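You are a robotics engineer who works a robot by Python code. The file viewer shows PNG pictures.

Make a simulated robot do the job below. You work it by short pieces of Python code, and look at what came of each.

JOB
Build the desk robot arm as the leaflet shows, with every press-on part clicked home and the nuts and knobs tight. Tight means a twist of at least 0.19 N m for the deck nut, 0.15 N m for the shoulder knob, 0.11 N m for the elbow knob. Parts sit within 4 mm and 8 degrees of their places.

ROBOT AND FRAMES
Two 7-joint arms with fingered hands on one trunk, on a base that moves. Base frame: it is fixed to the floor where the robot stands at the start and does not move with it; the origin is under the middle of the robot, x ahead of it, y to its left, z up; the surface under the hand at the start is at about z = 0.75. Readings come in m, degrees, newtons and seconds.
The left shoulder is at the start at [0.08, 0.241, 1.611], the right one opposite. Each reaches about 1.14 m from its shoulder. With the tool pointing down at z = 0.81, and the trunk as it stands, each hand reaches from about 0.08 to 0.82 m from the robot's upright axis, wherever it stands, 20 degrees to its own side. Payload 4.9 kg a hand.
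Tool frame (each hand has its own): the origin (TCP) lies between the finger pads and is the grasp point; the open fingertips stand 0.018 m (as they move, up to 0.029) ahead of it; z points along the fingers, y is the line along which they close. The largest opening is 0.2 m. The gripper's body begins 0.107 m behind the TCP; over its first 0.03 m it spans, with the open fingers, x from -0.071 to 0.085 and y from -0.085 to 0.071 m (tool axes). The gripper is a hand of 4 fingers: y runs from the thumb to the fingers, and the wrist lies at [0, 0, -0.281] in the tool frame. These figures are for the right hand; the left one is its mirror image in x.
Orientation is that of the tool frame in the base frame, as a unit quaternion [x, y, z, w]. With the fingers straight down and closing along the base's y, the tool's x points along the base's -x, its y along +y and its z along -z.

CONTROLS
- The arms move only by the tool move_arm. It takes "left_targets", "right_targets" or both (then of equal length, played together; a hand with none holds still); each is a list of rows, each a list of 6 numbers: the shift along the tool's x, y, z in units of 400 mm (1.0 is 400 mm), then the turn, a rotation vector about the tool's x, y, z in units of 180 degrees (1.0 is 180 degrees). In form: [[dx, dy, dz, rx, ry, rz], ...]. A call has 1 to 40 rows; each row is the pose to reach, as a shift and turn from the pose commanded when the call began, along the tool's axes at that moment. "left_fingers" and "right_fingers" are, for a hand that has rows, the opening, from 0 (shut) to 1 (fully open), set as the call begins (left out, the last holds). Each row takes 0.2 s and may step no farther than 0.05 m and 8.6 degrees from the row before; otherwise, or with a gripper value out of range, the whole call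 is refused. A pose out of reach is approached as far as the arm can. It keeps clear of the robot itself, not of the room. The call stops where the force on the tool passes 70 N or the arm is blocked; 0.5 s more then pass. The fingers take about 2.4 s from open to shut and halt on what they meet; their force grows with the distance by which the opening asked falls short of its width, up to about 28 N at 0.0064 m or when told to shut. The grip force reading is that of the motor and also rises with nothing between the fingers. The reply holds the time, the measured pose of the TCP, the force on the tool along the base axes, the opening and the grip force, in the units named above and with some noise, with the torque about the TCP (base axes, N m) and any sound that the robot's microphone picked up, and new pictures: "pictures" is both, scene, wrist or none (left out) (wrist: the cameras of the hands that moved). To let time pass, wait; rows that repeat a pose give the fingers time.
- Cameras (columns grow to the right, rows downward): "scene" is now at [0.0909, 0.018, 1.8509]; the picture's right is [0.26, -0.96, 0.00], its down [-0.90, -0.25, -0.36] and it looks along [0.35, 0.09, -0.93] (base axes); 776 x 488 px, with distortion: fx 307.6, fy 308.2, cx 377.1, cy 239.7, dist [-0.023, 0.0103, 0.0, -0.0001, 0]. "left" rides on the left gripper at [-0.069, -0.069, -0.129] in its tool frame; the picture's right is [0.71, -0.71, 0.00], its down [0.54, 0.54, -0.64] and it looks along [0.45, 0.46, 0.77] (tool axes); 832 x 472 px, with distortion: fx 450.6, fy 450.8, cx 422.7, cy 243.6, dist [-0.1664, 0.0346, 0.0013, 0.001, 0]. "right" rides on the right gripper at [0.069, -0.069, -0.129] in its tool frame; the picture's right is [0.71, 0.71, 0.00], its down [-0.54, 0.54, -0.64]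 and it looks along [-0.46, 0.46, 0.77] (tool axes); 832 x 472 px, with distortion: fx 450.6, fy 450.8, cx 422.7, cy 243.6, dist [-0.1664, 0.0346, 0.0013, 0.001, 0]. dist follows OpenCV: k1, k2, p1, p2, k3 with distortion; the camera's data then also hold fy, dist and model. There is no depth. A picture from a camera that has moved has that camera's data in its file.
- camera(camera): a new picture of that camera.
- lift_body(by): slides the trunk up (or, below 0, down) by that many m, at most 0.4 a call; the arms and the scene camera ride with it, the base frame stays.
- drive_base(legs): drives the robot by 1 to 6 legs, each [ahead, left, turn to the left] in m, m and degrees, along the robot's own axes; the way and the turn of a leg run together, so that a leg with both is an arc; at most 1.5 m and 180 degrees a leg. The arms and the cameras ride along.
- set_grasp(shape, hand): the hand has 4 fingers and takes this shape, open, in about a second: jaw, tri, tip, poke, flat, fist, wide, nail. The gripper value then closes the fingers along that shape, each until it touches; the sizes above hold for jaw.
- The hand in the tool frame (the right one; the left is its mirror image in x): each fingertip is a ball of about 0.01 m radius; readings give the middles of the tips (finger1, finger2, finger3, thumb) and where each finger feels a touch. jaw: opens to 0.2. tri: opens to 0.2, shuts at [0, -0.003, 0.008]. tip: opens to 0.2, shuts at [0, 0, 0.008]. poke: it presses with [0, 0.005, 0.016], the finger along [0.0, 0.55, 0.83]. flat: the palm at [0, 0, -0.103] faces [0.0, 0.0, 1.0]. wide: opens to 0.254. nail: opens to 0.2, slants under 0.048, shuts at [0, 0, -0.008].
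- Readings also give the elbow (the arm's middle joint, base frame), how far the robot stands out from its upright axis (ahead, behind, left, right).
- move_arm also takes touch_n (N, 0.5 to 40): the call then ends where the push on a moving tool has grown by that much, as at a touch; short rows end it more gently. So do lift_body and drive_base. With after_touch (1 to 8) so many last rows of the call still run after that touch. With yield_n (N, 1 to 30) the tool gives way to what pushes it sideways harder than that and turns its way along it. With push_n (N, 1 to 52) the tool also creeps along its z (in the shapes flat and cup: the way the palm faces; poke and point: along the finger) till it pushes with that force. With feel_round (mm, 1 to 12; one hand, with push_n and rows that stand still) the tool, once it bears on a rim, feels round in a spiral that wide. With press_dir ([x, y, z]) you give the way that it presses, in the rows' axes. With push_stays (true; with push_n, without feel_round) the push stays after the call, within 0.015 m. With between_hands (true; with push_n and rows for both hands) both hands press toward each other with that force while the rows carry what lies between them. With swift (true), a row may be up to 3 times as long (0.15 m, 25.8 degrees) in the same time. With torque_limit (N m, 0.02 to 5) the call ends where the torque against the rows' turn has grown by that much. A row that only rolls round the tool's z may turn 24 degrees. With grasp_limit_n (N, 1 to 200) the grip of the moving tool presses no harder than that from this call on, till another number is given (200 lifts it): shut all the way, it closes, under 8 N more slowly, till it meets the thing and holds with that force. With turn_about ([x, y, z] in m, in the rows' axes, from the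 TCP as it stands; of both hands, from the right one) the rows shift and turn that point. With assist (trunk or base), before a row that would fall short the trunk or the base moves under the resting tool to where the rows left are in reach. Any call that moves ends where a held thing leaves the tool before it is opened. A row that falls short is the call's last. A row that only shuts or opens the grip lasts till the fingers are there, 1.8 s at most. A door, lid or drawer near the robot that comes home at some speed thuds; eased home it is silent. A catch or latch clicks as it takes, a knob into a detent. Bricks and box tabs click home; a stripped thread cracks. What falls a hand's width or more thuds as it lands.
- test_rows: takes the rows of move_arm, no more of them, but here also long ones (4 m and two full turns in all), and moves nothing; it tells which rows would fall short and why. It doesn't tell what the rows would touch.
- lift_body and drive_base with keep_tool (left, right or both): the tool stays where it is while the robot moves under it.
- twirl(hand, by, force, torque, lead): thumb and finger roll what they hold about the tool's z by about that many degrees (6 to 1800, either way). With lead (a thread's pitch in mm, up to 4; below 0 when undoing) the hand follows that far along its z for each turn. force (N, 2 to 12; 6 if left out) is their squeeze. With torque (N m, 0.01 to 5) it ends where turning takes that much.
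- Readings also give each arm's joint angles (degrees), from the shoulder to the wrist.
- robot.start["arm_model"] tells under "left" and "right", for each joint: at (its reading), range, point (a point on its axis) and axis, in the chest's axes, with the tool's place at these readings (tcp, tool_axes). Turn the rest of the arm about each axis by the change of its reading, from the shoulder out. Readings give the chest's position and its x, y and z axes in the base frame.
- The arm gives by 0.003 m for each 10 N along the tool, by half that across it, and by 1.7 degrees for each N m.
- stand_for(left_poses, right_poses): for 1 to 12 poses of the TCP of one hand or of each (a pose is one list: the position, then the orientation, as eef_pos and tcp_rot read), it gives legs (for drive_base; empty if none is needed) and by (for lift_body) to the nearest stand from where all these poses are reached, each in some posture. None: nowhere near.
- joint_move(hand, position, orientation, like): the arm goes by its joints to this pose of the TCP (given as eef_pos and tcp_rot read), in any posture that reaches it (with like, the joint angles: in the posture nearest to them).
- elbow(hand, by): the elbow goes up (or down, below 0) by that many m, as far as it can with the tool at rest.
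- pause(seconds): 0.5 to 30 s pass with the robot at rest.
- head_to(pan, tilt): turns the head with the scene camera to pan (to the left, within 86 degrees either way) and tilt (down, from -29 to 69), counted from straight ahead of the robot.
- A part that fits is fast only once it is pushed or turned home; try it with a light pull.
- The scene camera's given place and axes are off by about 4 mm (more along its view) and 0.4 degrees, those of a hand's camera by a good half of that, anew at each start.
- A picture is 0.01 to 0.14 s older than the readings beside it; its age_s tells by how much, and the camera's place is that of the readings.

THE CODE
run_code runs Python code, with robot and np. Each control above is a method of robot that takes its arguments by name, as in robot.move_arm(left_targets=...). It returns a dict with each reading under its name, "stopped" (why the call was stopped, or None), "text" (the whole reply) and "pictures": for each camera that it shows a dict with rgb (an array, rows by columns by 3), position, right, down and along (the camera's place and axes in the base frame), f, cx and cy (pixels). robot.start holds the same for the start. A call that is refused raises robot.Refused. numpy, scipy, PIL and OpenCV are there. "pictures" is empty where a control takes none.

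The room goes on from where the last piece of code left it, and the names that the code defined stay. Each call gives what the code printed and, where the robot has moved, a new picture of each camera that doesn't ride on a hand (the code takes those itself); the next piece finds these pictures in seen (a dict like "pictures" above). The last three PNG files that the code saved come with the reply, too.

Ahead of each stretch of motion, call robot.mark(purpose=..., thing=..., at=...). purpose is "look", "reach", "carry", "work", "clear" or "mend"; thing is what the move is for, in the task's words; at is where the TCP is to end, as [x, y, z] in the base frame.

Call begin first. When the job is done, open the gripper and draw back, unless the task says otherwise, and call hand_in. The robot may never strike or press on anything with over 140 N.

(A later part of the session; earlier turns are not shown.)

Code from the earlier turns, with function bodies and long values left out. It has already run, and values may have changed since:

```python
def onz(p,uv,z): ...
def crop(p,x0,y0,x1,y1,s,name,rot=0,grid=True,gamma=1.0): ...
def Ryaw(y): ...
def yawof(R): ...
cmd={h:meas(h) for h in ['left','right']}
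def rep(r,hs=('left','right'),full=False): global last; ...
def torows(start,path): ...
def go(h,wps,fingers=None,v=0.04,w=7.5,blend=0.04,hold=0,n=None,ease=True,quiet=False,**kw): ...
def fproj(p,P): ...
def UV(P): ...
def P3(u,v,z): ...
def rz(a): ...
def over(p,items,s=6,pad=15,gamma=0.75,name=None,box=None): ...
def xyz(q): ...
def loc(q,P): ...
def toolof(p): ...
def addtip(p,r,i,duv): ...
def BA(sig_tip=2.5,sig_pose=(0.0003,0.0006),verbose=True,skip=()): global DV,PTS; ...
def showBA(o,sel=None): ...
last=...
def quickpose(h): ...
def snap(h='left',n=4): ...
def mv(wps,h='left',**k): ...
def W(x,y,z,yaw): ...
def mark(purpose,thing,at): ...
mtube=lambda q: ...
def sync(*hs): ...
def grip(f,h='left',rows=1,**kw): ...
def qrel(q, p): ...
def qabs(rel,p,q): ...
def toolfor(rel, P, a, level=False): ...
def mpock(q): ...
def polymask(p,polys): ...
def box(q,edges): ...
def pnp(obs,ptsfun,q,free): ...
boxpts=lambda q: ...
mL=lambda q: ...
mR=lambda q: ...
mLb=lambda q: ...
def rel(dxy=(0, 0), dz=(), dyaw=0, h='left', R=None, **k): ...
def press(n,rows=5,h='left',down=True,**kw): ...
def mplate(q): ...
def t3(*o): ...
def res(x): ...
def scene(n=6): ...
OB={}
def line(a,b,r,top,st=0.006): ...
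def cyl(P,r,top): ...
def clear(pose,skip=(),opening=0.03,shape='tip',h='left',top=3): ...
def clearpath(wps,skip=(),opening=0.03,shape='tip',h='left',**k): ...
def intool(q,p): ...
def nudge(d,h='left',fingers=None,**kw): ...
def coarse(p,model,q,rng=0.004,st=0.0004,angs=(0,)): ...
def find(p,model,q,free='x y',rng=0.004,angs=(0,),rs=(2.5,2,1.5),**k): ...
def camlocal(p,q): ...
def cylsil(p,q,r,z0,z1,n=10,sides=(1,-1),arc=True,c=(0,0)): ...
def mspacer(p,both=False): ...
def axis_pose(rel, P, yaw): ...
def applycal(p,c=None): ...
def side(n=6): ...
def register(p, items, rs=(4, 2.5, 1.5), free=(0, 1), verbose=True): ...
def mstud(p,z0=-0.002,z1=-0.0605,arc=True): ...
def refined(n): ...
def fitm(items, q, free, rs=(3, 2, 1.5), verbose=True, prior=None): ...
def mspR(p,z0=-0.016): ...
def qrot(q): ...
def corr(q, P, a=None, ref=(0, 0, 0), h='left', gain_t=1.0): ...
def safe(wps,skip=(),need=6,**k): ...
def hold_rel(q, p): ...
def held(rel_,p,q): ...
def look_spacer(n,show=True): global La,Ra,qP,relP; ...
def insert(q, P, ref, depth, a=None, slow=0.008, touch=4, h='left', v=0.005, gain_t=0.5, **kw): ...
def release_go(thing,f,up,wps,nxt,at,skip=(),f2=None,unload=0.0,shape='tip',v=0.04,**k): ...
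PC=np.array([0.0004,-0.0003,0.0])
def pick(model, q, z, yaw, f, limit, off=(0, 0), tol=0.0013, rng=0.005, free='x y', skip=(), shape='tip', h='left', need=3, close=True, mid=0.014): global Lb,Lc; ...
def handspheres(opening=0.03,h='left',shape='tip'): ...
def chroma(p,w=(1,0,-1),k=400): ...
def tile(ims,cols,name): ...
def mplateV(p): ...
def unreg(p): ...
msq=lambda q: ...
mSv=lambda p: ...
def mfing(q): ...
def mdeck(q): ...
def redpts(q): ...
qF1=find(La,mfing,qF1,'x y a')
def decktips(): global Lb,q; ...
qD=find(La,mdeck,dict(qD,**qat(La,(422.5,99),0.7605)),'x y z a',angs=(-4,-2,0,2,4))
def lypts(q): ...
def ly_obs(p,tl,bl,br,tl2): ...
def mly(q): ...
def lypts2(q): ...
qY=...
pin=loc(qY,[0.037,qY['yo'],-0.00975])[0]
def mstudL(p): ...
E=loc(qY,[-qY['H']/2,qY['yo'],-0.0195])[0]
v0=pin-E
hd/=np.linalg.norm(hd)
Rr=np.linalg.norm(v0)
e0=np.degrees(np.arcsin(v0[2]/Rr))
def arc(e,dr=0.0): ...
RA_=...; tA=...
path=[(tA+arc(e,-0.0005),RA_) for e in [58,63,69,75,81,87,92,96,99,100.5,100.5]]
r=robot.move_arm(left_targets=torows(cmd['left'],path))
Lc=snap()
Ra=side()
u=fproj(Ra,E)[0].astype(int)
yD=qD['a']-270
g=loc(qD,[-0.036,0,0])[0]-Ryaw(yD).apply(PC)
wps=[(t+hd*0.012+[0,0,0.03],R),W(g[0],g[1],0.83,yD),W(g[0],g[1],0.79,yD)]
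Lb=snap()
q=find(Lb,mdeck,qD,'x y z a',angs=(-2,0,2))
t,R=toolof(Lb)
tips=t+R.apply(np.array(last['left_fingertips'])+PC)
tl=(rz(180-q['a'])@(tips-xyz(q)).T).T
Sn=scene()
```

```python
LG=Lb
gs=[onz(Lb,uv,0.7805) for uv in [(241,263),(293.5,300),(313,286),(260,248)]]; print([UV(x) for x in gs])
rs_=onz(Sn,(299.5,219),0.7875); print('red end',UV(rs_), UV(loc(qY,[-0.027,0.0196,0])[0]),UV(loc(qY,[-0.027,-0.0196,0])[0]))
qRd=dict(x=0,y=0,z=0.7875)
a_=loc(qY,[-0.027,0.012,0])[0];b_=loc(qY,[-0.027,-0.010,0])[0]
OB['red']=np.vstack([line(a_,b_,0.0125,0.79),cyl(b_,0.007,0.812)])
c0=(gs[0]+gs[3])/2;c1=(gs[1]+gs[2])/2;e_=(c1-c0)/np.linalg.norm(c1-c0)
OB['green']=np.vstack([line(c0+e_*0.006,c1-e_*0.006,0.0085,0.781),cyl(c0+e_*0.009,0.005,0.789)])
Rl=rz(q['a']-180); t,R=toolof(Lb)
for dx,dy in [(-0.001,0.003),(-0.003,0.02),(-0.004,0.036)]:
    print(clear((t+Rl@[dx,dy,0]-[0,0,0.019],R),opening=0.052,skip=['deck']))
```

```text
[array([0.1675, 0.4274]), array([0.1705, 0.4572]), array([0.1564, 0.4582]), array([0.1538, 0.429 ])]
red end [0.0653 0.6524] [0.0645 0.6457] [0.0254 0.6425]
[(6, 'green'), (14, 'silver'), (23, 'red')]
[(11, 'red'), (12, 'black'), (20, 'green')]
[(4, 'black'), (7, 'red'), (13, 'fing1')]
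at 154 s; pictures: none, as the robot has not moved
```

```python
sync('left'); d=Rl@[-0.0012,0.001,0]
r=rel(d[:2],[-0.008,-0.024],v=0.005,touch_n=2.5,blend=0.003)
Lb=snap(); q=find(Lb,mdeck,q,'x y z a'); t,R=toolof(Lb); print('deck top in tool',intool(q,Lb), last['left_fingertips'])
if intool(q,Lb)[2]<0.0145:
    sync('left'); d=Rl@[-0.003,0.0355,0]
    r=rel(d[:2],[0.0],v=0.007)
    Lb=snap(); c=xyz(q)+Rl@[-0.003,0.032,0]; q=find(Lb,mdeck,dict(q,x=c[0],y=c[1]),'x y z a',angs=(-6,-4,-2,0,2,4,6),rng=0.006)
    over(Lb,[(mdeck,q)],s=2,box=(130,0,730,400),name='a.png')
```

```text
t 156.1 stopped: stopped in row 6 (left hand): the force on the tool changed by as much as was asked; the commanded pose now lies on the row's line, as far along as the tool got
left [0.3856 0.2755 0.7729] yaw -133.48 z [ 0.0026 -0.001  -1.    ] F [0.7, -0.1, -0.1] M [0.0, 0.0, 0.0] open 0.053 grip 0.1
  > left joints allow a turn about the tool's z of: [170.0, -250.0]
  > stopped in row 6 (left hand): the force on the tool changed by as much as was asked; the commanded pose now lies on the row's line, as far along as the tool got
L62 [0.3884 0.2745 0.773 ] yaw -133.47 z [ 0.0019 -0.002 ]
{'x': 0.36227, 'y': 0.29918, 'z': 0.75944, 'a': 136.57, 'L': 0.11111, 'W': 0.1059, 'ox': -0.00474, 'rs': 0.02198, 'rh': 0.00377, 'hs': 0.04605} n 97 / 140 med 0.21 in 0.85
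deck top in tool [-0.0001 -0.0359  0.0134] [[-0.1459, 0.0004, -0.014], [0.0002, 0.0364, 0.0089], [0.1443, 0.0008, -0.011], [0.0008, -0.0358, 0.0072]]
t 158.6 stopped: None
left [0.4074 0.3033 0.7737] yaw -133.48 z [-0.0018 -0.0008 -1.    ] F [0.8, -0.8, 1.4] M [0.04, 0.03, 0.01] open 0.0524 grip 0.1
  > left_touch: [-, -, -, [0.0027, -0.0379, 0.0176]]
  > left joints allow a turn about the tool's z of: [170.0, -250.0]
L63 [0.4088 0.303  0.7726] yaw -133.50 z [-0.0007 -0.0006]
{'x': 0.37918, 'y': 0.32413, 'z': 0.75917, 'a': 133.21, 'L': 0.11111, 'W': 0.1059, 'ox': -0.00474, 'rs': 0.02198, 'rh': 0.00377, 'hs': 0.04605} n 93 / 140 med 0.20 in 0.90
at 159 s; pictures: scene, a.png
```

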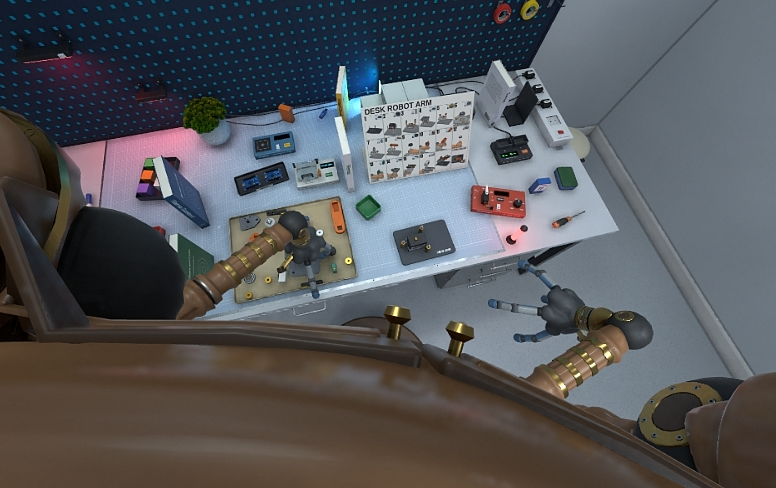

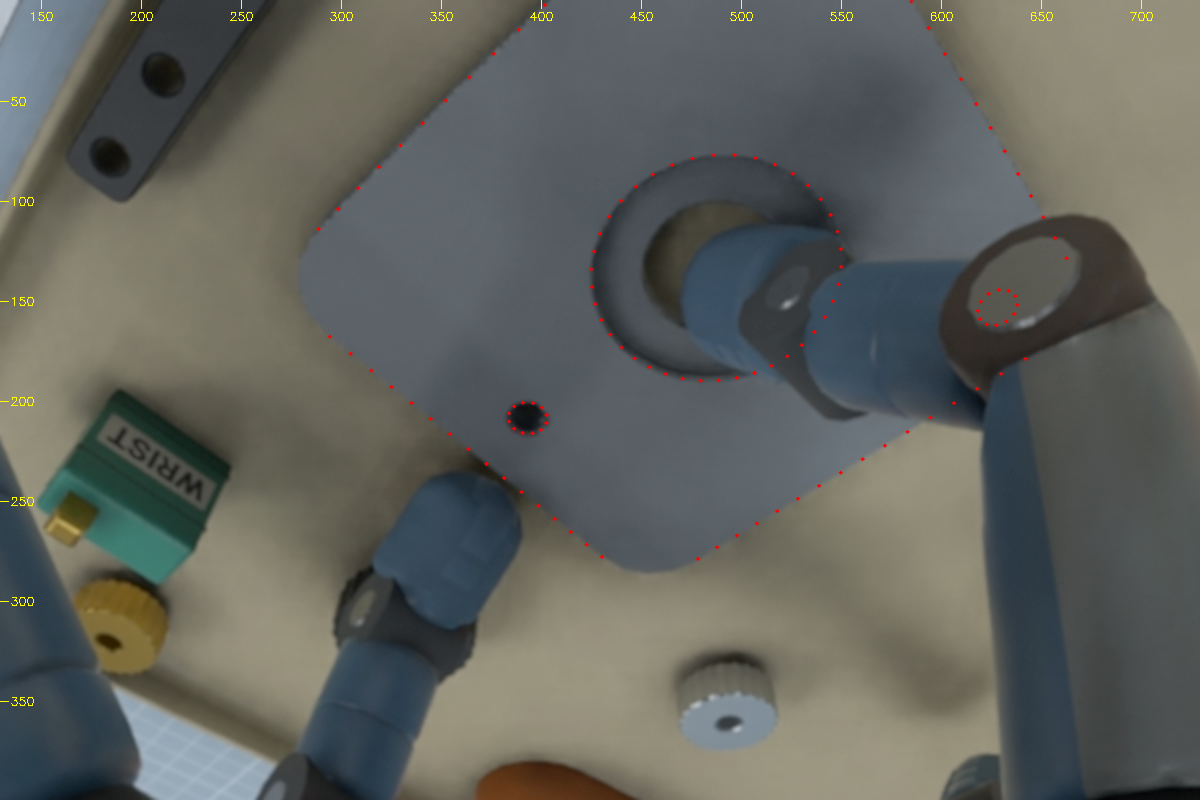

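```python
qD=q; yD=qD['a']-270
g=loc(qD,[qD['ox'],0,0])[0]-Ryaw(yD).apply(PC)
OB['deck']=np.vstack([line(loc(qD,[x,-0.043,0])[0],loc(qD,[x,0.043,0])[0],0.011,0.7605) for x in np.linspace(-0.05,0.04,10)])
sync('left'); t,R=cmd['left']
print('open hand at the hover',clear(W(g[0],g[1],0.84,yD),opening=0.2,shape='jaw'),clear(W(g[0],g[1],0.84,yD),opening=0.2,shape='tip'))
print('at the grip',clear(W(g[0],g[1],0.771,yD),opening=0.12,shape='jaw',skip=['deck'],top=5))
mark('mend','deck',[g[0],g[1],0.771])
go('left',[(t+Rl@[0,-0.002,0.03],R),W(g[0],g[1],0.845,yD)],v=0.025,blend=0.02)
r=robot.set_grasp(shape='jaw',hand='left'); rep(r,['left'])
La=snap(); qD=find(La,mdeck,qD,'x y z a',angs=(-2,0,2))
yD=qD['a']-270; g=loc(qD,[qD['ox'],0,0])[0]-Ryaw(yD).apply(PC)
sync('left'); wps=[W(g[0],g[1],0.7865,yD)]; safe(wps,opening=0.2,shape='jaw',need=-20)
print(clear(W(g[0],g[1],0.82,yD),opening=0.2,shape='jaw'))
over(La,[(mdeck,qD)],s=2,box=(130,0,730,400),name='a.png')
```

```text
open hand at the hover [(34, 'red'), (48, 'green'), (54, 'black')] [(28, 'red'), (48, 'green'), (54, 'black')]
at the grip [(-1, 'fing1'), (7, 'black'), (11, 'cam'), (24, 'green'), (33, 'red')]
t 160.2 stopped: None
left [0.3811 0.3204 0.845 ] yaw -136.57 z [ 0.  0. -1.] F [-0.1, -0.6, -1.3] M [-0.02, 0.0, 0.0] open 0.0524 grip 0.0
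  > left joints allow a turn about the tool's z of: [170.0, -250.0]
t 161.1 stopped: None
left [0.3812 0.3203 0.8448] yaw -136.46 z [-0.0019 -0.0007 -1.    ] F [-1.4, 0.6, -0.4] M [-0.01, -0.01, -0.01] open 0.1891 grip 0.0
L64 [0.3823 0.3198 0.8449] yaw -136.39 z [-0.0008 -0.0014]
{'x': 0.37936, 'y': 0.32292, 'z': 0.75939, 'a': 133.7, 'L': 0.11111, 'W': 0.1059, 'ox': -0.00474, 'rs': 0.02198, 'rh': 0.00377, 'hs': 0.04605} n 135 / 140 med 0.19 in 0.97
clearance [(3, 'black'), (5, 'red'), (9, 'fing1'), (18, 'green')]
[(24, 'red'), (32, 'green'), (34, 'black')]
at 161 s; pictures: scene, a.png
```

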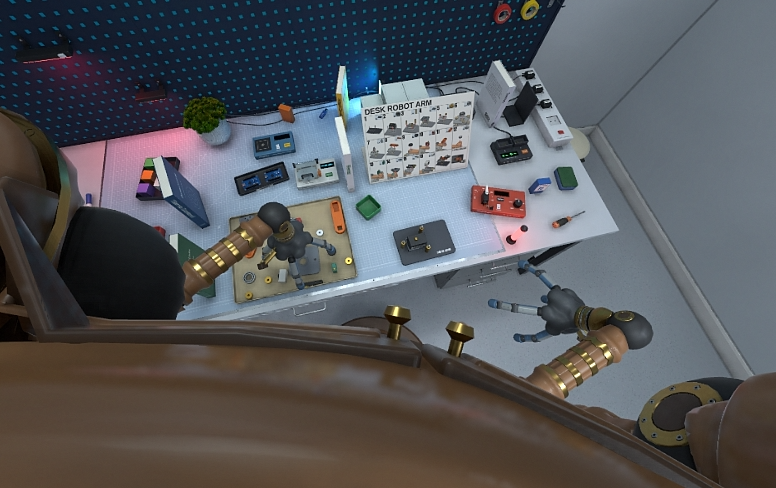

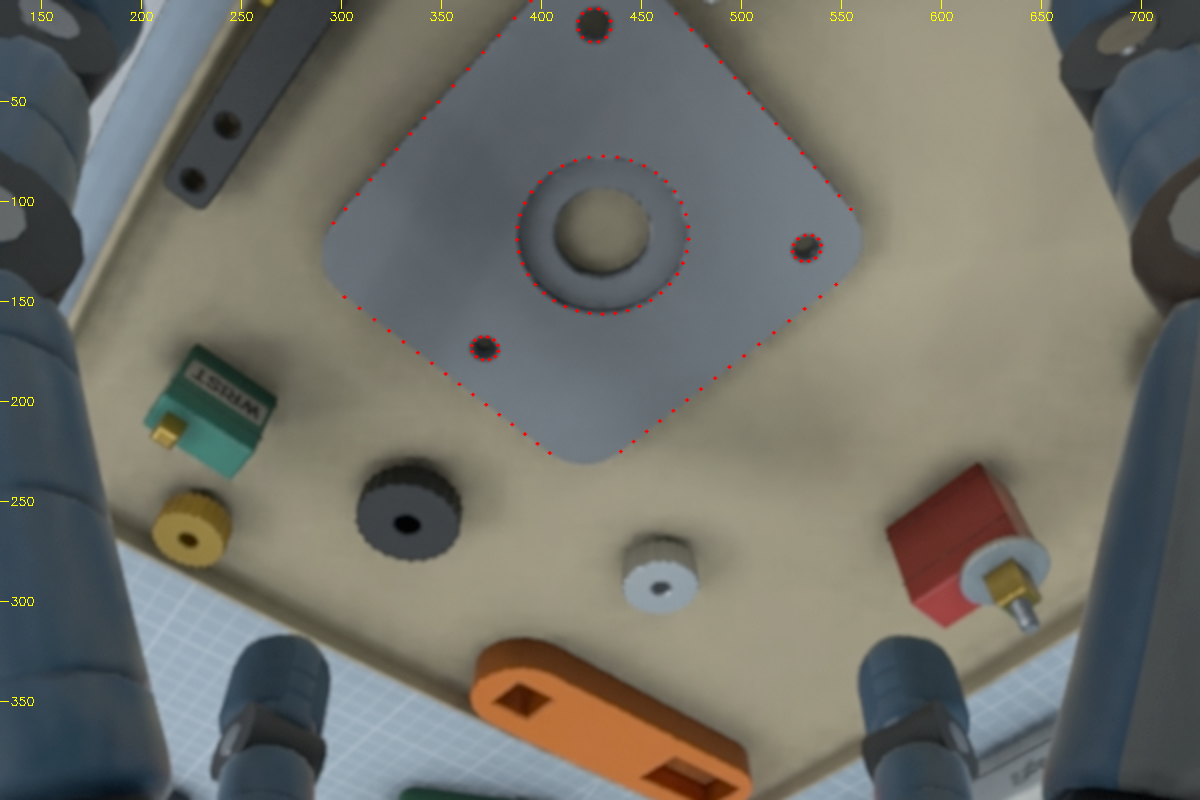

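```python
a_=onz(La,(226,90),0.7635);b_=onz(La,(243,62),0.7635);d=b_-a_
qF1=find(La,mfing,dict(qF1,x=a_[0],y=a_[1],z=0.7635,a=np.degrees(np.arctan2(d[1],d[0]))),'x y a')
print('finger part edge',rz(180-qD['a'])@(loc(qF1,[0.045,-0.0066,0])[0]-xyz(qD))*1000)
g=loc(qD,[qD['ox'],-0.002,0])[0]-Ryaw(yD).apply(PC)
mv([W(g[0],g[1],0.825,yD),W(g[0],g[1],0.7875,yD)],fingers=0.595,v=0.008,blend=0.01,hold=1,grasp_limit_n=200)
tl=decktips()
```

```text
{'x': 0.35662, 'y': 0.22165, 'z': 0.7635, 'a': 136.25, 'L': 0.078, 'W': 0.0132, 'e': 0.00663, 'rh': 0.00322, 'd': 0.01784} n 62 / 80 med 0.20 in 0.73
finger part edge [ 12.2513 -81.8263   4.1139]
t 163.8 stopped: None
left [0.3815 0.3202 0.7862] yaw -136.57 z [-0.0019 -0.0007 -1.    ] F [-0.8, 0.0, -0.2] M [0.02, -0.01, -0.01] open 0.1189 grip 0.0
  > left joints allow a turn about the tool's z of: [170.0, -260.0]
L65 [0.3832 0.3211 0.7877] yaw -136.55 z [-0.0007 -0.0005]
{'x': 0.37915, 'y': 0.32378, 'z': 0.76076, 'a': 133.52, 'L': 0.11111, 'W': 0.1059, 'ox': -0.00474, 'rs': 0.02198, 'rh': 0.00377, 'hs': 0.04605} n 134 / 140 med 0.21 in 0.84
[[  4.1831 -67.5927  19.5285]
 [ 74.1603   1.128   18.6624]
 [  4.6386  70.7069  19.5119]
 [-64.239    1.7837  18.778 ]]
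at 164 s; pictures: scene
```

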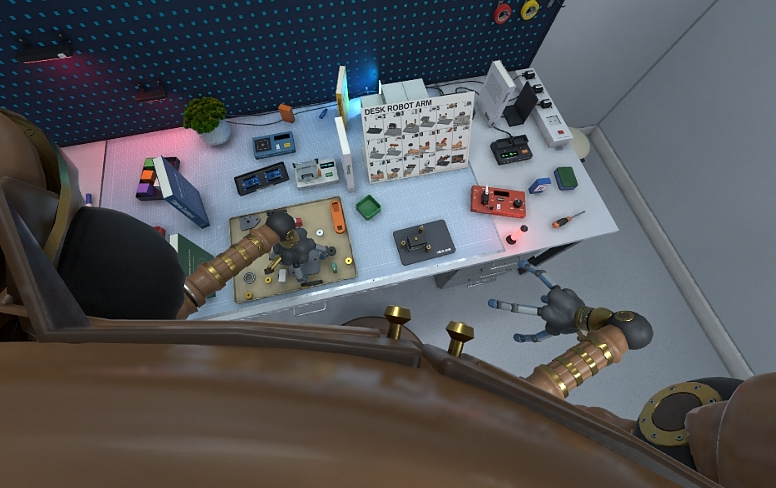

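```python
sync('left')
r=rel((0,0),[-0.024],v=0.005,touch_n=8)
r=press(14,rows=4,down=False); print(r['left_fingertips'])
tl=decktips(); print(intool(q,Lb))
```

```text
t 165.5 stopped: stopped in row 6 (left hand): the force on the tool changed by as much as was asked; the commanded pose now lies on the row's line, as far along as the tool got
left [0.3834 0.3217 0.7727] yaw -136.46 z [-0.0011 -0.0026 -1.    ] F [-0.2, 1.0, 0.8] M [0.0, 0.0, -0.02] open 0.119 grip 0.0
  > left_touch: [-, -, [0.07, 0.0016, 0.0188], -]
  > left joints allow a turn about the tool's z of: [170.0, -260.0]
  > stopped in row 6 (left hand): the force on the tool changed by as much as was asked; the commanded pose now lies on the row's line, as far along as the tool got
t 166.6 stopped: None
left [0.3835 0.3216 0.7724] yaw -136.67 z [ 0.0026 -0.0011 -1.    ] F [-1.3, -0.7, 17.5] M [-0.23, -0.07, -0.03] open 0.1189 grip 0.0
  > left_mean force: [-0.91, 0.84, 11.9]
  > left_touch: [[-0.0705, -0.0005, 0.0195], [0.0013, 0.0699, 0.0187], [0.0694, 0.0007, 0.0191], -]
  > right_mean force: [0.17, 0.05, 0.17]
  > left joints allow a turn about the tool's z of: [160.0, -260.0]
moved mm [-0.7711 -1.1657  0.1017]
[[-0.0703, 0.0003, 0.0074], [-0.0003, 0.0697, 0.0083], [0.0692, 0.0001, 0.0074], [0.0002, -0.0687, 0.0082]]
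L66 [0.3839 0.321  0.7739] yaw -136.53 z [ 0.003  -0.0017]
{'x': 0.37882, 'y': 0.32342, 'z': 0.76089, 'a': 133.52, 'L': 0.11111, 'W': 0.1059, 'ox': -0.00474, 'rs': 0.02198, 'rh': 0.00377, 'hs': 0.04605} n 132 / 140 med 0.29 in 0.83
[[  5.2529 -67.8809   5.5323]
 [ 74.7148   2.0609   4.9304]
 [  5.1712  71.6191   5.6717]
 [-63.6843   2.6785   4.5766]]
[-0.002  -0.0053  0.013 ]
at 167 s; pictures: scene
```

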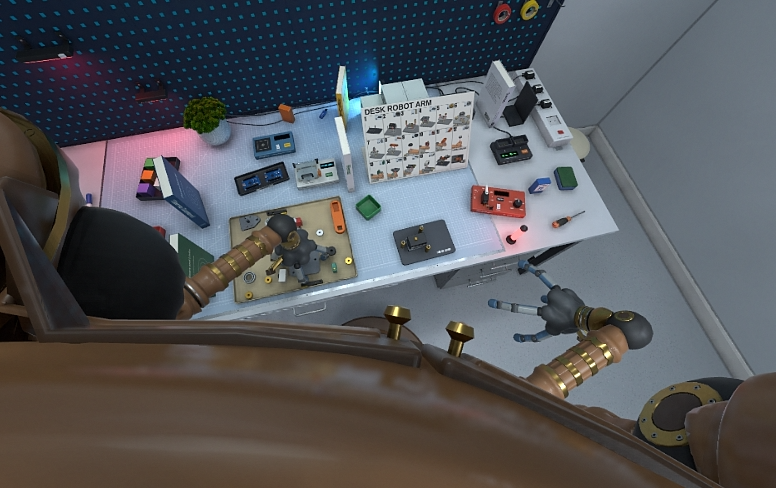

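```python
r=robot.move_arm(left_targets=[[0]*6]*6,left_fingers=0.0,grasp_limit_n=22,push_n=14); rep(r,['left']); print(r['left_fingertips'])
tl=decktips(); print(intool(q,Lb))
```

```text
t 168.4 stopped: None
left [0.3838 0.3217 0.7728] yaw -136.46 z [ 0.0022 -0.0056 -1.    ] F [1.5, 0.9, 15.7] M [-0.2, 0.06, -0.01] open 0.1074 grip 0.1
  > left_mean force: [0.59, 0.07, 13.7]
  > left_touch: [[-0.0636, -0.0007, 0.0187], [0.0021, 0.0637, 0.0177], [0.0592, -0.002, 0.0181], -]
  > right_mean force: [-0.19, 0.15, 0.07]
  > left joints allow a turn about the tool's z of: [160.0, -260.0]
[[-0.0644, -0.0001, 0.0084], [0.0002, 0.0649, 0.0086], [0.0594, 0.0001, 0.0083], [-0.0003, -0.0632, 0.0082]]
L67 [0.3845 0.3206 0.7736] yaw -136.61 z [ 0.0001 -0.0063]
{'x': 0.38055, 'y': 0.32197, 'z': 0.76056, 'a': 133.14, 'L': 0.11111, 'W': 0.1059, 'ox': -0.00474, 'rs': 0.02198, 'rh': 0.00377, 'hs': 0.04605} n 122 / 140 med 0.29 in 0.81
[[  3.6145 -62.0383   4.9417]
 [ 68.3392   2.8376   4.7728]
 [  3.2871  61.7607   4.5197]
 [-59.758    1.7915   4.5759]]
[-0.0019 -0.0038  0.0131]
at 168 s; pictures: scene
```

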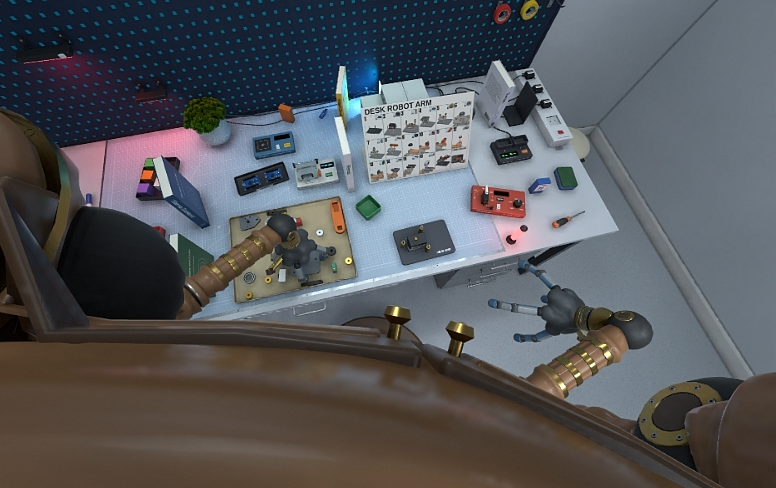

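```python
r=robot.move_arm(left_targets=[[0]*6]*7,left_fingers=0.0,push_n=8); rep(r,['left']); print(r['left_fingertips'])
tl=decktips(); print(intool(q,Lb))
```

```text
t 170.3 stopped: None
left [0.3836 0.3208 0.7767] yaw -136.46 z [-0.0022 -0.0052 -1.    ] F [-0.2, -1.0, 6.9] M [-0.12, 0.07, -0.01] open 0.0933 grip 21.1
  > left_mean force: [-0.23, -0.83, 11.59]
  > left_touch: [[-0.055, -0.0043, 0.0167], [-0.0013, 0.0551, 0.0154], [0.0499, -0.0038, 0.0156], [0.0004, -0.0554, 0.0156]]
  > right_mean force: [0.13, -0.08, -0.05]
  > left joints allow a turn about the tool's z of: [170.0, -260.0]
[[-0.0548, -0.0008, 0.0065], [-0.0007, 0.0554, 0.0073], [0.0506, -0.0018, 0.0055], [-0.0001, -0.0532, 0.0056]]
L68 [0.3852 0.322  0.7775] yaw -136.50 z [-0.0008 -0.0036]
{'x': 0.38012, 'y': 0.32428, 'z': 0.76111, 'a': 133.26, 'L': 0.11111, 'W': 0.1059, 'ox': -0.00474, 'rs': 0.02198, 'rh': 0.00377, 'hs': 0.04605} n 108 / 140 med 0.30 in 0.81
[[  4.3151 -52.2881  10.0856]
 [ 60.2949   2.0389   9.2332]
 [  2.882   53.1094  10.7604]
 [-48.3099   2.1993  10.7121]]
[-0.0021 -0.0052  0.0164]
at 170 s; pictures: scene
```

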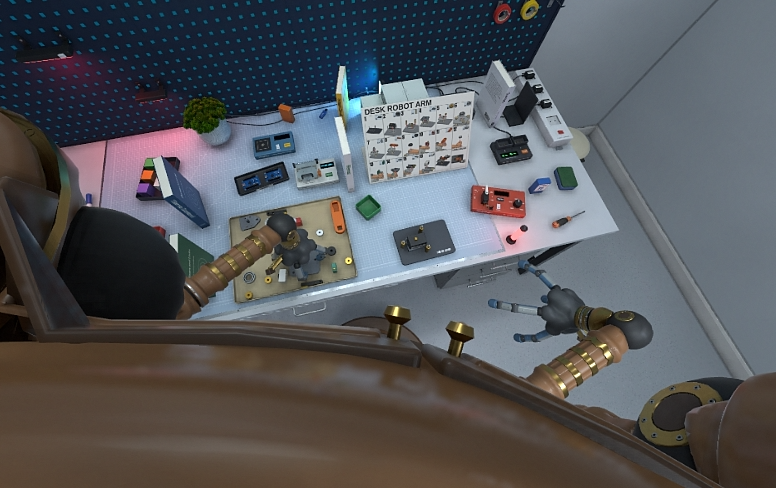

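```python
sync('left'); t,R=cmd['left']
go('left',[(t+[0,0,0.005],R)],fingers=0.59,n=3,grasp_limit_n=200)
tl=decktips()
ex=-q['ox']-(tl[1,0]+tl[3,0])/2; ey=-(tl[0,1]+tl[2,1])/2; d=rz(q['a']-180)@[ex,ey,0]
sync('left'); r=rel(d[:2],[-0.001,-0.013],v=0.004,touch_n=2,dyaw=q['a']-270-yawof(cmd['left'][1]),blend=0.001)
tl=decktips(); print(intool(q,Lb))
```

```text
t 171.4 stopped: None
left [0.3813 0.3213 0.7781] yaw -136.57 z [-0.0011 -0.0026 -1.    ] F [0.6, -0.1, 0.2] M [-0.02, -0.03, 0.0] open 0.1197 grip 0.1
  > left joints allow a turn about the tool's z of: [170.0, -260.0]
L69 [0.3839 0.3205 0.778 ] yaw -136.59 z [-0.0002 -0.0017]
{'x': 0.37914, 'y': 0.32248, 'z': 0.75999, 'a': 133.2, 'L': 0.11111, 'W': 0.1059, 'ox': -0.00474, 'rs': 0.02198, 'rh': 0.00377, 'hs': 0.04605} n 130 / 140 med 0.21 in 0.80
[[  4.6744 -66.4181  11.2828]
 [ 74.2315   2.2287  10.4679]
 [  4.183   72.179    9.702 ]
 [-65.9688   2.3288   9.5177]]
t 172.8 stopped: stopped in row 4 (left hand): the force on the tool changed by as much as was asked; the commanded pose now lies on the row's line, as far along as the tool got
left [0.3821 0.3196 0.7736] yaw -136.46 z [ 0.  0. -1.] F [-0.6, -1.0, -0.4] M [0.02, 0.0, 0.01] open 0.1183 grip 0.1
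  > left_touch: [-, -, [0.0701, -0.001, 0.0197], -]
  > left joints allow a turn about the tool's z of: [170.0, -260.0]
  > stopped in row 4 (left hand): the force on the tool changed by as much as was asked; the commanded pose now lies on the row's line, as far along as the tool got
L70 [0.3814 0.3187 0.7749] yaw -136.55 z [0.0011 0.0002]
{'x': 0.37811, 'y': 0.32299, 'z': 0.76138, 'a': 133.2, 'L': 0.11111, 'W': 0.1059, 'ox': -0.00474, 'rs': 0.02198, 'rh': 0.00377, 'hs': 0.04605} n 130 / 140 med 0.27 in 0.86
[[  5.3749 -69.0734   6.6645]
 [ 74.0704   0.829    5.4679]
 [  4.4709  69.0245   6.0879]
 [-64.4254  -0.4773   5.6848]]
[ 0.0006 -0.0054  0.0135]
at 173 s; pictures: scene
```

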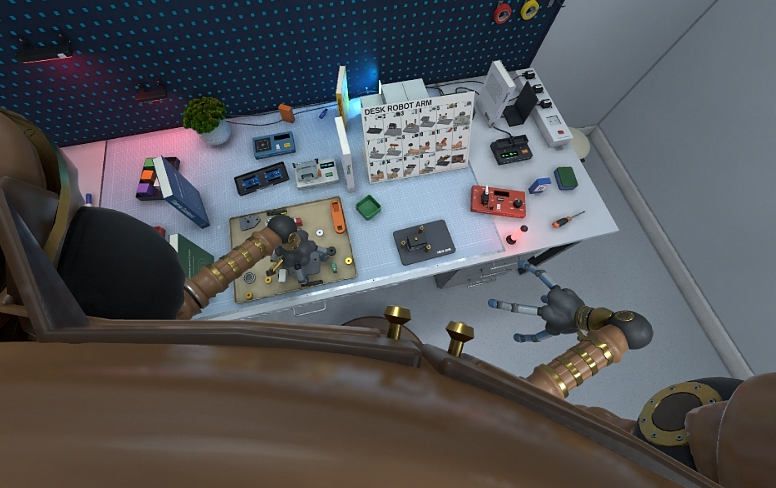

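```python
import inspect
p=snap('left'); s=side(); 
from PIL import Image
Image.fromarray(p['rgb']).save('l.png'); Image.fromarray(s['rgb']).save('s.png')
print(last['left'] if isinstance(last,dict) and 'left' in last else last.keys())
```

```text
L71 [0.3814 0.3187 0.7749] yaw -136.55 z [0.0011 0.0002]
dict_keys(['stopped', 'text', 't', 'left_eef_pos', 'left_tcp_rot', 'left_force', 'left_moment', 'left_opening', 'left_grip_force', 'left_shape', 'left_fingertips', 'left_touch', 'left_joint angles', 'left_elbow', 'right_eef_pos', 'right_tcp_rot', 'right_force', 'right_moment', 'right_opening', 'right_grip_force', 'right_shape', 'right_fingertips', 'right_joint angles', 'right_elbow', "left joints allow a turn about the tool's z of", 'trunk travel left (down, up)', 'robot x, y, heading', 'stands out', 'chest position', 'chest axes', 'head pan, tilt', 'stopped in row 4 (left hand)', 'pictures'])
at 173 s; pictures: l.png, s.png
```

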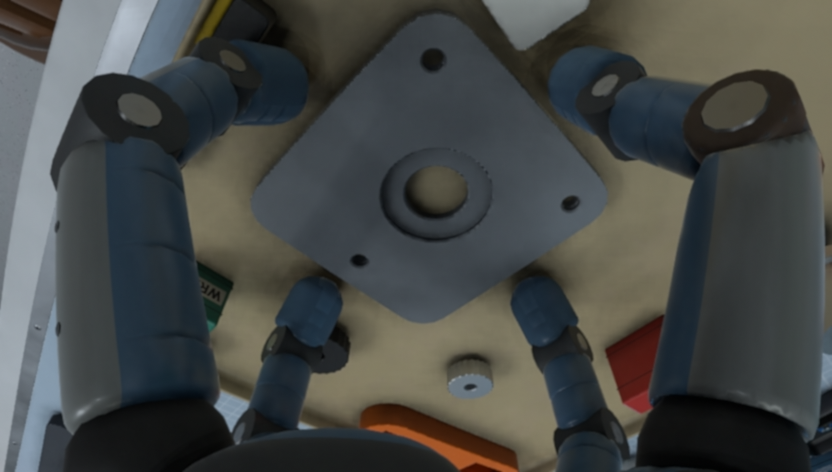

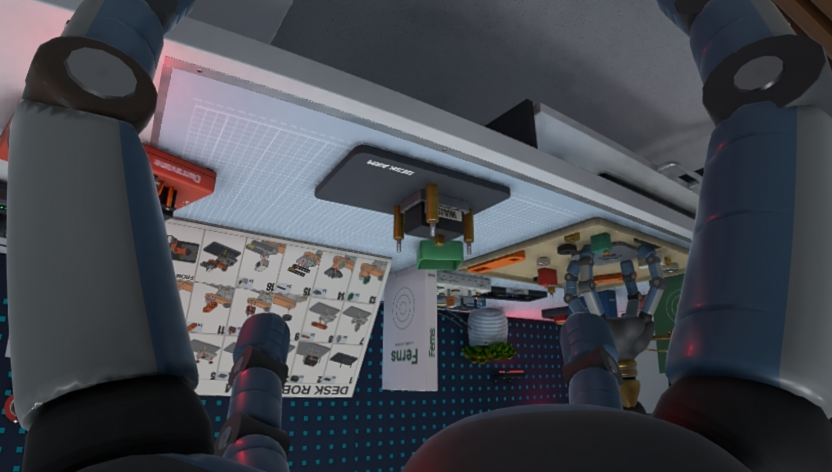

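```python
print(last['text'][:1500])
mark('reach','deck',[0.381,0.319,0.775])
r=grip(0,grasp_limit_n=4)
print(r['text'][:900])
tl=decktips()
over(Lb,[(mdeck,q)],s=2,pad=60,name='a.png')
```

```text
t: 172.8
left_eef_pos: [0.3821, 0.3196, 0.7736]
left_tcp_rot: [0.929, 0.371, 0.0, 0.0]
left_force: [-0.6, -1.0, -0.4]
left_moment: [0.02, 0.0, 0.01]
left_opening: 0.1183
left_grip_force: 0.1
left_shape: jaw
left_fingertips: [[-0.0689, 0.0, 0.0068], [0.0007, 0.069, 0.0081], [0.0692, -0.0003, 0.0075], [0.0, -0.0695, 0.0078]]
left_touch: [-, -, [0.0701, -0.001, 0.0197], -]
left_joint angles: [-65.3, -37.5, 40.1, 97.6, 24.8, -69.0, -44.4]
left_elbow: [0.0091, 0.3153, 1.2362]
right_eef_pos: [0.6421, -0.3569, 0.9226]
right_tcp_rot: [-0.309, 0.908, 0.255, 0.126]
right_force: [0.2, 0.1, 0.0]
right_moment: [-0.01, -0.02, -0.03]
right_opening: 0.2
right_grip_force: 0.1
right_shape: jaw
right_fingertips: [[0.1089, 0.0008, 0.008], [0.0006, 0.109, 0.0079], [-0.1095, 0.0002, 0.0078], [-0.0006, -0.1098, 0.0081]]
right_joint angles: [31.2, -15.5, 15.4, 109.0, 36.3, -103.2, -148.4]
right_elbow: [0.2475, -0.3285, 1.1722]
left joints allow a turn about the tool's z of: [170.0, -260.0]
trunk travel left (down, up): [-0.63, 0.21]
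robot x, y, heading: [0.1722, -0.1316, 20.3]
stands out: [0.481, 0.3, 0.566, 0.574]
chest position: [0.1731, -0.132, 1.6105]
chest axes: [[0.9391, 0.3436, -0.0013], [-0.3436, 0.9391, -0.0006], [0.001, 0.001, 1.0]]
head pan, tilt: [15.2, 68.7]
stopped in row 4 (left hand): the force on the tool changed by as much as was asked; the commanded pose now lies on the row's line, as far along as the tool got
t 173.9 stopped: None
left [0.382  0.3195 0.774 ] yaw -136.46 z [-0.0019 -0.0007 -1.    ] F [-0.7, 0.7, 1.3] M [0.02, 0.04, 0.01] open 0.1044 grip 3.9
  > left_mean force: [-0.16, 0.46, 0.62]
  > left_touch: [[-0.0537, -0.0001, 0.0119], [-0.0002, 0.0561, 0.0123], [0.0531, 0.0003, 0.0121], [0.0001, -0.0547, 0.0119]]
  > right_mean force: [0.07, -0.05, 0.41]
  > left joints allow a turn about the tool's z of: [170.0, -260.0]
t: 173.9
left_eef_pos: [0.382, 0.3195, 0.774]
left_tcp_rot: [0.929, 0.371, -0.001, 0.0]
left_force: [-0.7, 0.7, 1.3]
left_mean force: [-0.16, 0.46, 0.62]
left_moment: [0.02, 0.04, 0.01]
left_opening: 0.1044
left_grip_force: 3.9
left_shape: jaw
left_fingertips: [[-0.06, 0.0004, 0.0084], [-0.0003, 0.0633, 0.0079], [0.0607, 0.0001, 0.0085], [-0.0009, -0.063, 0.0086]]
left_touch: [[-0.0537, -0.0001, 0.0119], [-0.0002, 0.0561, 0.0123], [0.0531, 0.0003, 0.0121], [0.0001, -0.0547, 0.0119]]
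left_joint angles: [-65.3, -37.5, 40.1, 97.6, 24.9, -69.1, -44.5]
left_elbow: [0.0076, 0.315, 1.2375]
right_eef_pos: [0.642, -0.357, 0.9225]
right_tcp_rot: [-0.309, 0.908, 0.255, 0.126]
right_force: [0.4, -0.6, -0.1]
right_mean force: [0.07, -0.05, 0.41]
right_moment: [-0.02, -0.01, -0.02]
right_opening: 0.2
right_grip_force: 0.0
right_shape: jaw
right_fingertips: [[0.1089, 0.0008, 0.008], [0.0006, 0.109, 0.0
L72 [0.3812 0.3186 0.7753] yaw -136.57 z [-0.0001 -0.0002]
{'x': 0.37844, 'y': 0.32261, 'z': 0.7614, 'a': 133.15, 'L': 0.11111, 'W': 0.1059, 'ox': -0.00474, 'rs': 0.02198, 'rh': 0.00377, 'hs': 0.04605} n 130 / 140 med 0.40 in 0.81
[[  5.2247 -60.3257   5.5022]
 [ 67.83    -0.3165   5.993 ]
 [  4.3304  60.3714   5.3715]
 [-58.4655  -1.5386   5.2812]]
at 174 s; pictures: scene, a.png
```

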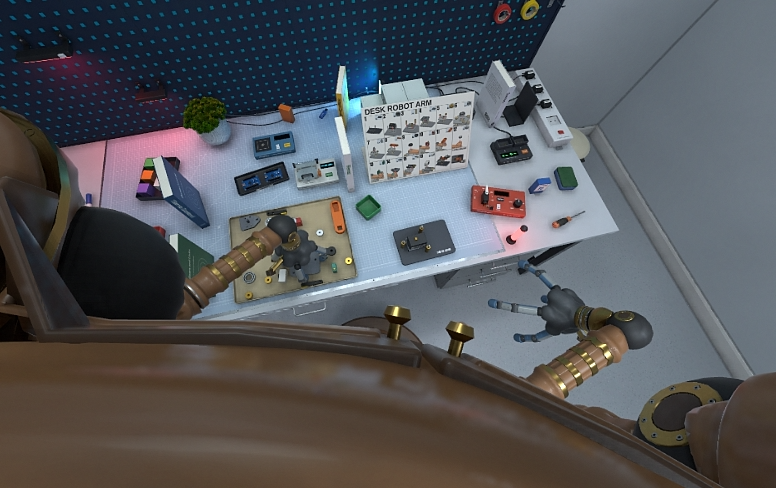

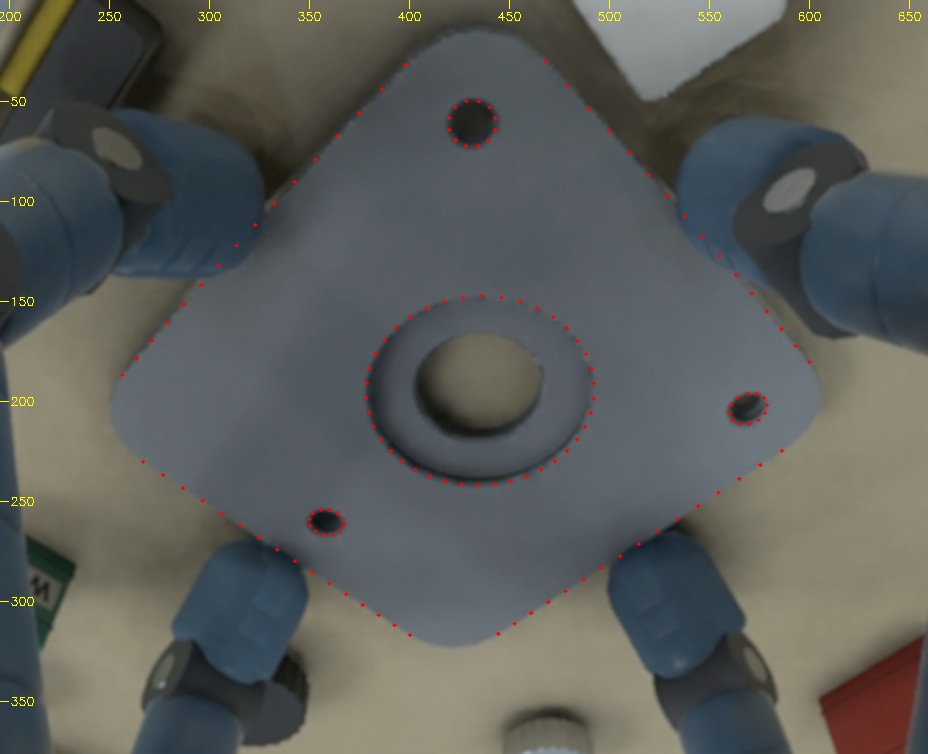

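```python
mark('carry','deck',[0.381,0.319,0.785])
sync('left')
r=rel((0,0),[0.001,0.003,0.006,0.010],n=5)
print(r['left_fingertips'], r.get('left_touch'))
tl=decktips()
over(Lb,[(mdeck,q)],s=2,pad=60,name='a.png')
```

```text
t 175.3 stopped: stopped in row 5 (left hand): the held thing left the tool; the commanded pose is now the measured one
left [0.3812 0.319  0.781 ] yaw -136.46 z [-0.0019 -0.0007 -1.    ] F [0.7, 0.2, 0.7] M [-0.01, -0.01, 0.02] open 0.0839 grip 4.5
  > left joints allow a turn about the tool's z of: [170.0, -260.0]
  > stopped in row 5 (left hand): the held thing left the tool; the commanded pose is now the measured one
[[-0.0481, 0.0, 0.0074], [-0.0006, 0.0503, 0.0072], [0.0476, -0.0005, 0.0066], [-0.0009, -0.0502, 0.007]] None
L73 [0.3824 0.3187 0.7815] yaw -136.54 z [-0.0009 -0.0004]
{'x': 0.37885, 'y': 0.32341, 'z': 0.76063, 'a': 133.42, 'L': 0.11111, 'W': 0.1059, 'ox': -0.00474, 'rs': 0.02198, 'rh': 0.00377, 'hs': 0.04605} n 103 / 140 med 0.37 in 0.70
[[  5.5873 -48.3375  13.527 ]
 [ 55.8552  -0.8033  13.6688]
 [  5.0227  47.3628  14.2426]
 [-44.6445  -1.1712  13.9015]]
at 176 s; pictures: scene, a.png
```

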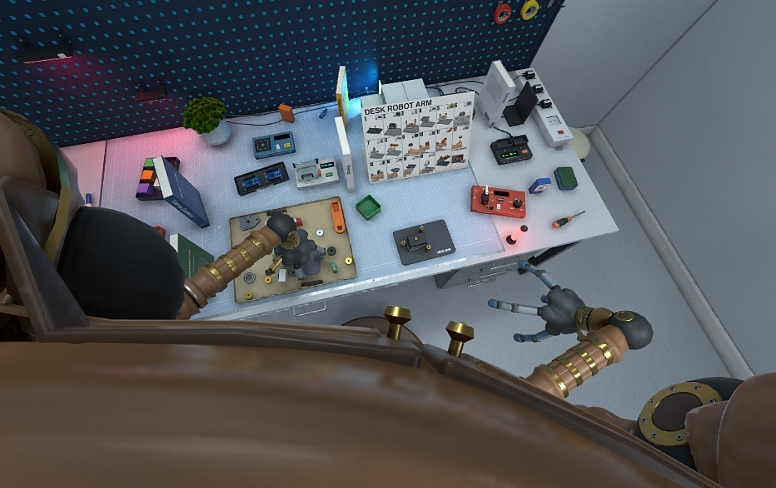

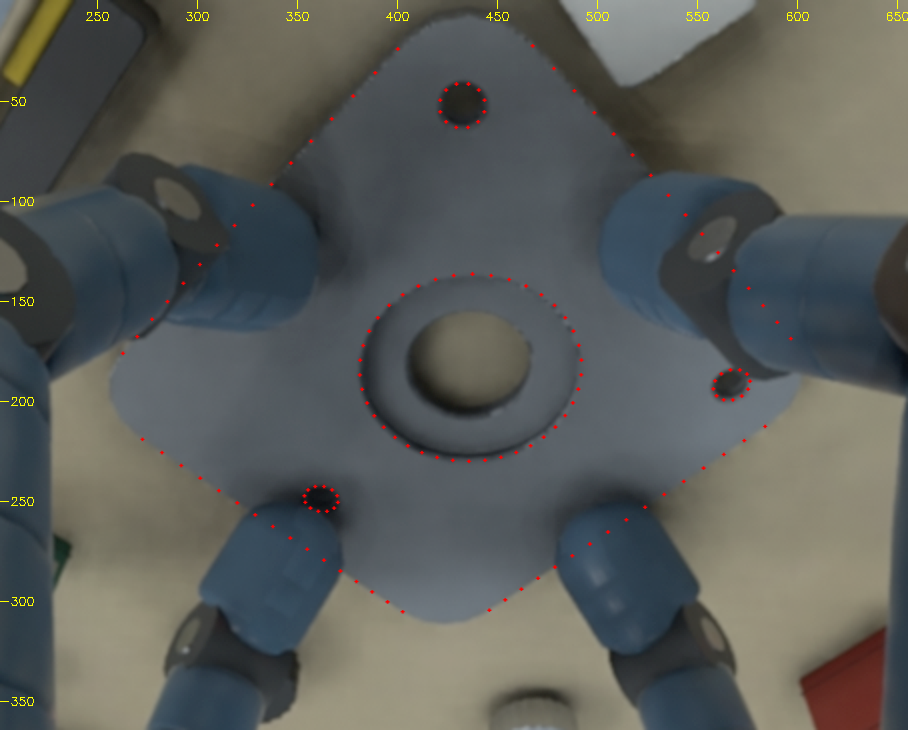

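```python
mark('mend','deck',[0.382,0.319,0.774])
print(last['left_opening'])
qD=dict(q)
r=grip(0.575,rows=2,grasp_limit_n=200)
print(r['left_fingertips'])
tl=decktips()
t,R=toolof(Lb); c=loc(q,[q['ox'],0,0])[0]; print(c,t, R.inv().apply(c-t)*1000)
```

```text
0.0839
t 177.0 stopped: None
left [0.381  0.3189 0.781 ] yaw -136.57 z [-0.0019 -0.0007 -1.    ] F [0.5, -0.1, -0.4] M [-0.04, 0.01, 0.03] open 0.1154 grip 0.0
  > left_mean force: [0.2, 0.1, 0.52]
  > right_mean force: [0.01, 0.21, -0.08]
  > left joints allow a turn about the tool's z of: [170.0, -260.0]
[[-0.0679, 0.0007, 0.0077], [0.0006, 0.0678, 0.0078], [0.0672, 0.0006, 0.0083], [-0.0006, -0.0673, 0.0083]]
L74 [0.3825 0.3187 0.7813] yaw -136.54 z [-0.0013 -0.0002]
{'x': 0.37895, 'y': 0.32337, 'z': 0.76056, 'a': 133.32, 'L': 0.11111, 'W': 0.1059, 'ox': -0.00474, 'rs': 0.02198, 'rh': 0.00377, 'hs': 0.04605} n 131 / 140 med 0.25 in 0.82
[[  6.334  -68.1279  13.0875]
 [ 73.2758   0.5264  12.8678]
 [  5.9222  66.9708  12.3417]
 [-61.8213  -0.9855  12.4612]]
[0.3822 0.3199 0.7606] [0.3825 0.3187 0.7813] [ 0.6455 -1.0242 20.7149]
at 177 s; pictures: scene
```

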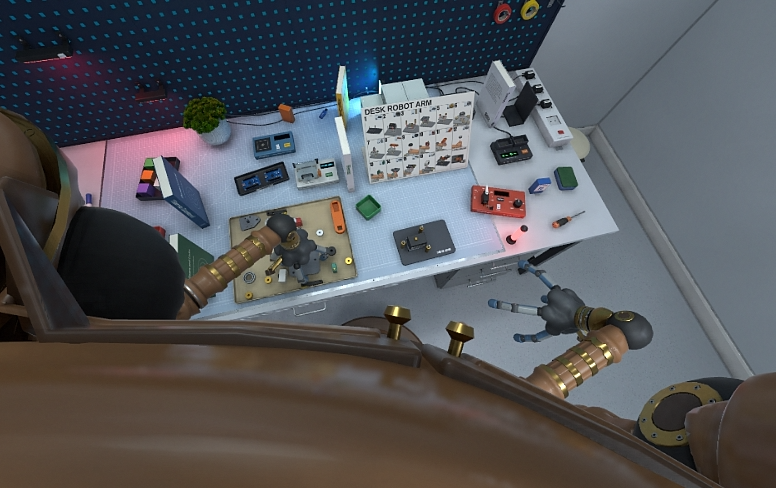

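```python
sync('left')
nudge([0.0003,-0.0005,0.007])
r=press(12,rows=5)
print(r['left_fingertips'],r.get('left_touch'))
tl=decktips()
over(Lb,[(mdeck,q)],s=2,pad=60,name='a.png')
```

```text
t 177.6 stopped: None
left [0.3818 0.32   0.7729] yaw -136.57 z [-0.0019 -0.0007 -1.    ] F [-0.3, 0.2, 0.8] M [0.03, 0.01, 0.02] open 0.1156 grip 0.1
  > left joints allow a turn about the tool's z of: [170.0, -260.0]
t 178.9 stopped: None
left [0.3818 0.3198 0.7725] yaw -136.57 z [-0.0011 -0.0026 -1.    ] F [-1.6, 0.6, 13.9] M [-0.15, 0.02, -0.04] open 0.1155 grip 0.0
  > left_mean force: [-0.45, 0.01, 10.55]
  > left_touch: [[-0.0694, 0.0, 0.0196], [0.0015, 0.0679, 0.0191], [0.0677, 0.0004, 0.0196], -]
  > right_mean force: [-0.19, -0.13, -0.08]
  > left joints allow a turn about the tool's z of: [170.0, -260.0]
moved mm [-0.0176 -0.2198 -0.3594]
[[-0.0679, 0.0007, 0.0077], [-0.0007, 0.0667, 0.0075], [0.0672, 0.0006, 0.0083], [-0.0006, -0.0673, 0.0083]] [[-0.0694, 0.0, 0.0196], [0.0015, 0.0679, 0.0191], [0.0677, 0.0004, 0.0196], None]
L75 [0.3822 0.3184 0.774 ] yaw -136.56 z [ 0.0007 -0.0029]
{'x': 0.37895, 'y': 0.32289, 'z': 0.76086, 'a': 133.43, 'L': 0.11111, 'W': 0.1059, 'ox': -0.00474, 'rs': 0.02198, 'rh': 0.00377, 'hs': 0.04605} n 129 / 140 med 0.21 in 0.86
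[[  5.9623 -68.253    5.5234]
 [ 71.9553  -1.0464   5.797 ]
 [  5.8513  66.8459   4.7253]
 [-62.0422  -0.9606   4.6476]]
at 179 s; pictures: scene, a.png
```

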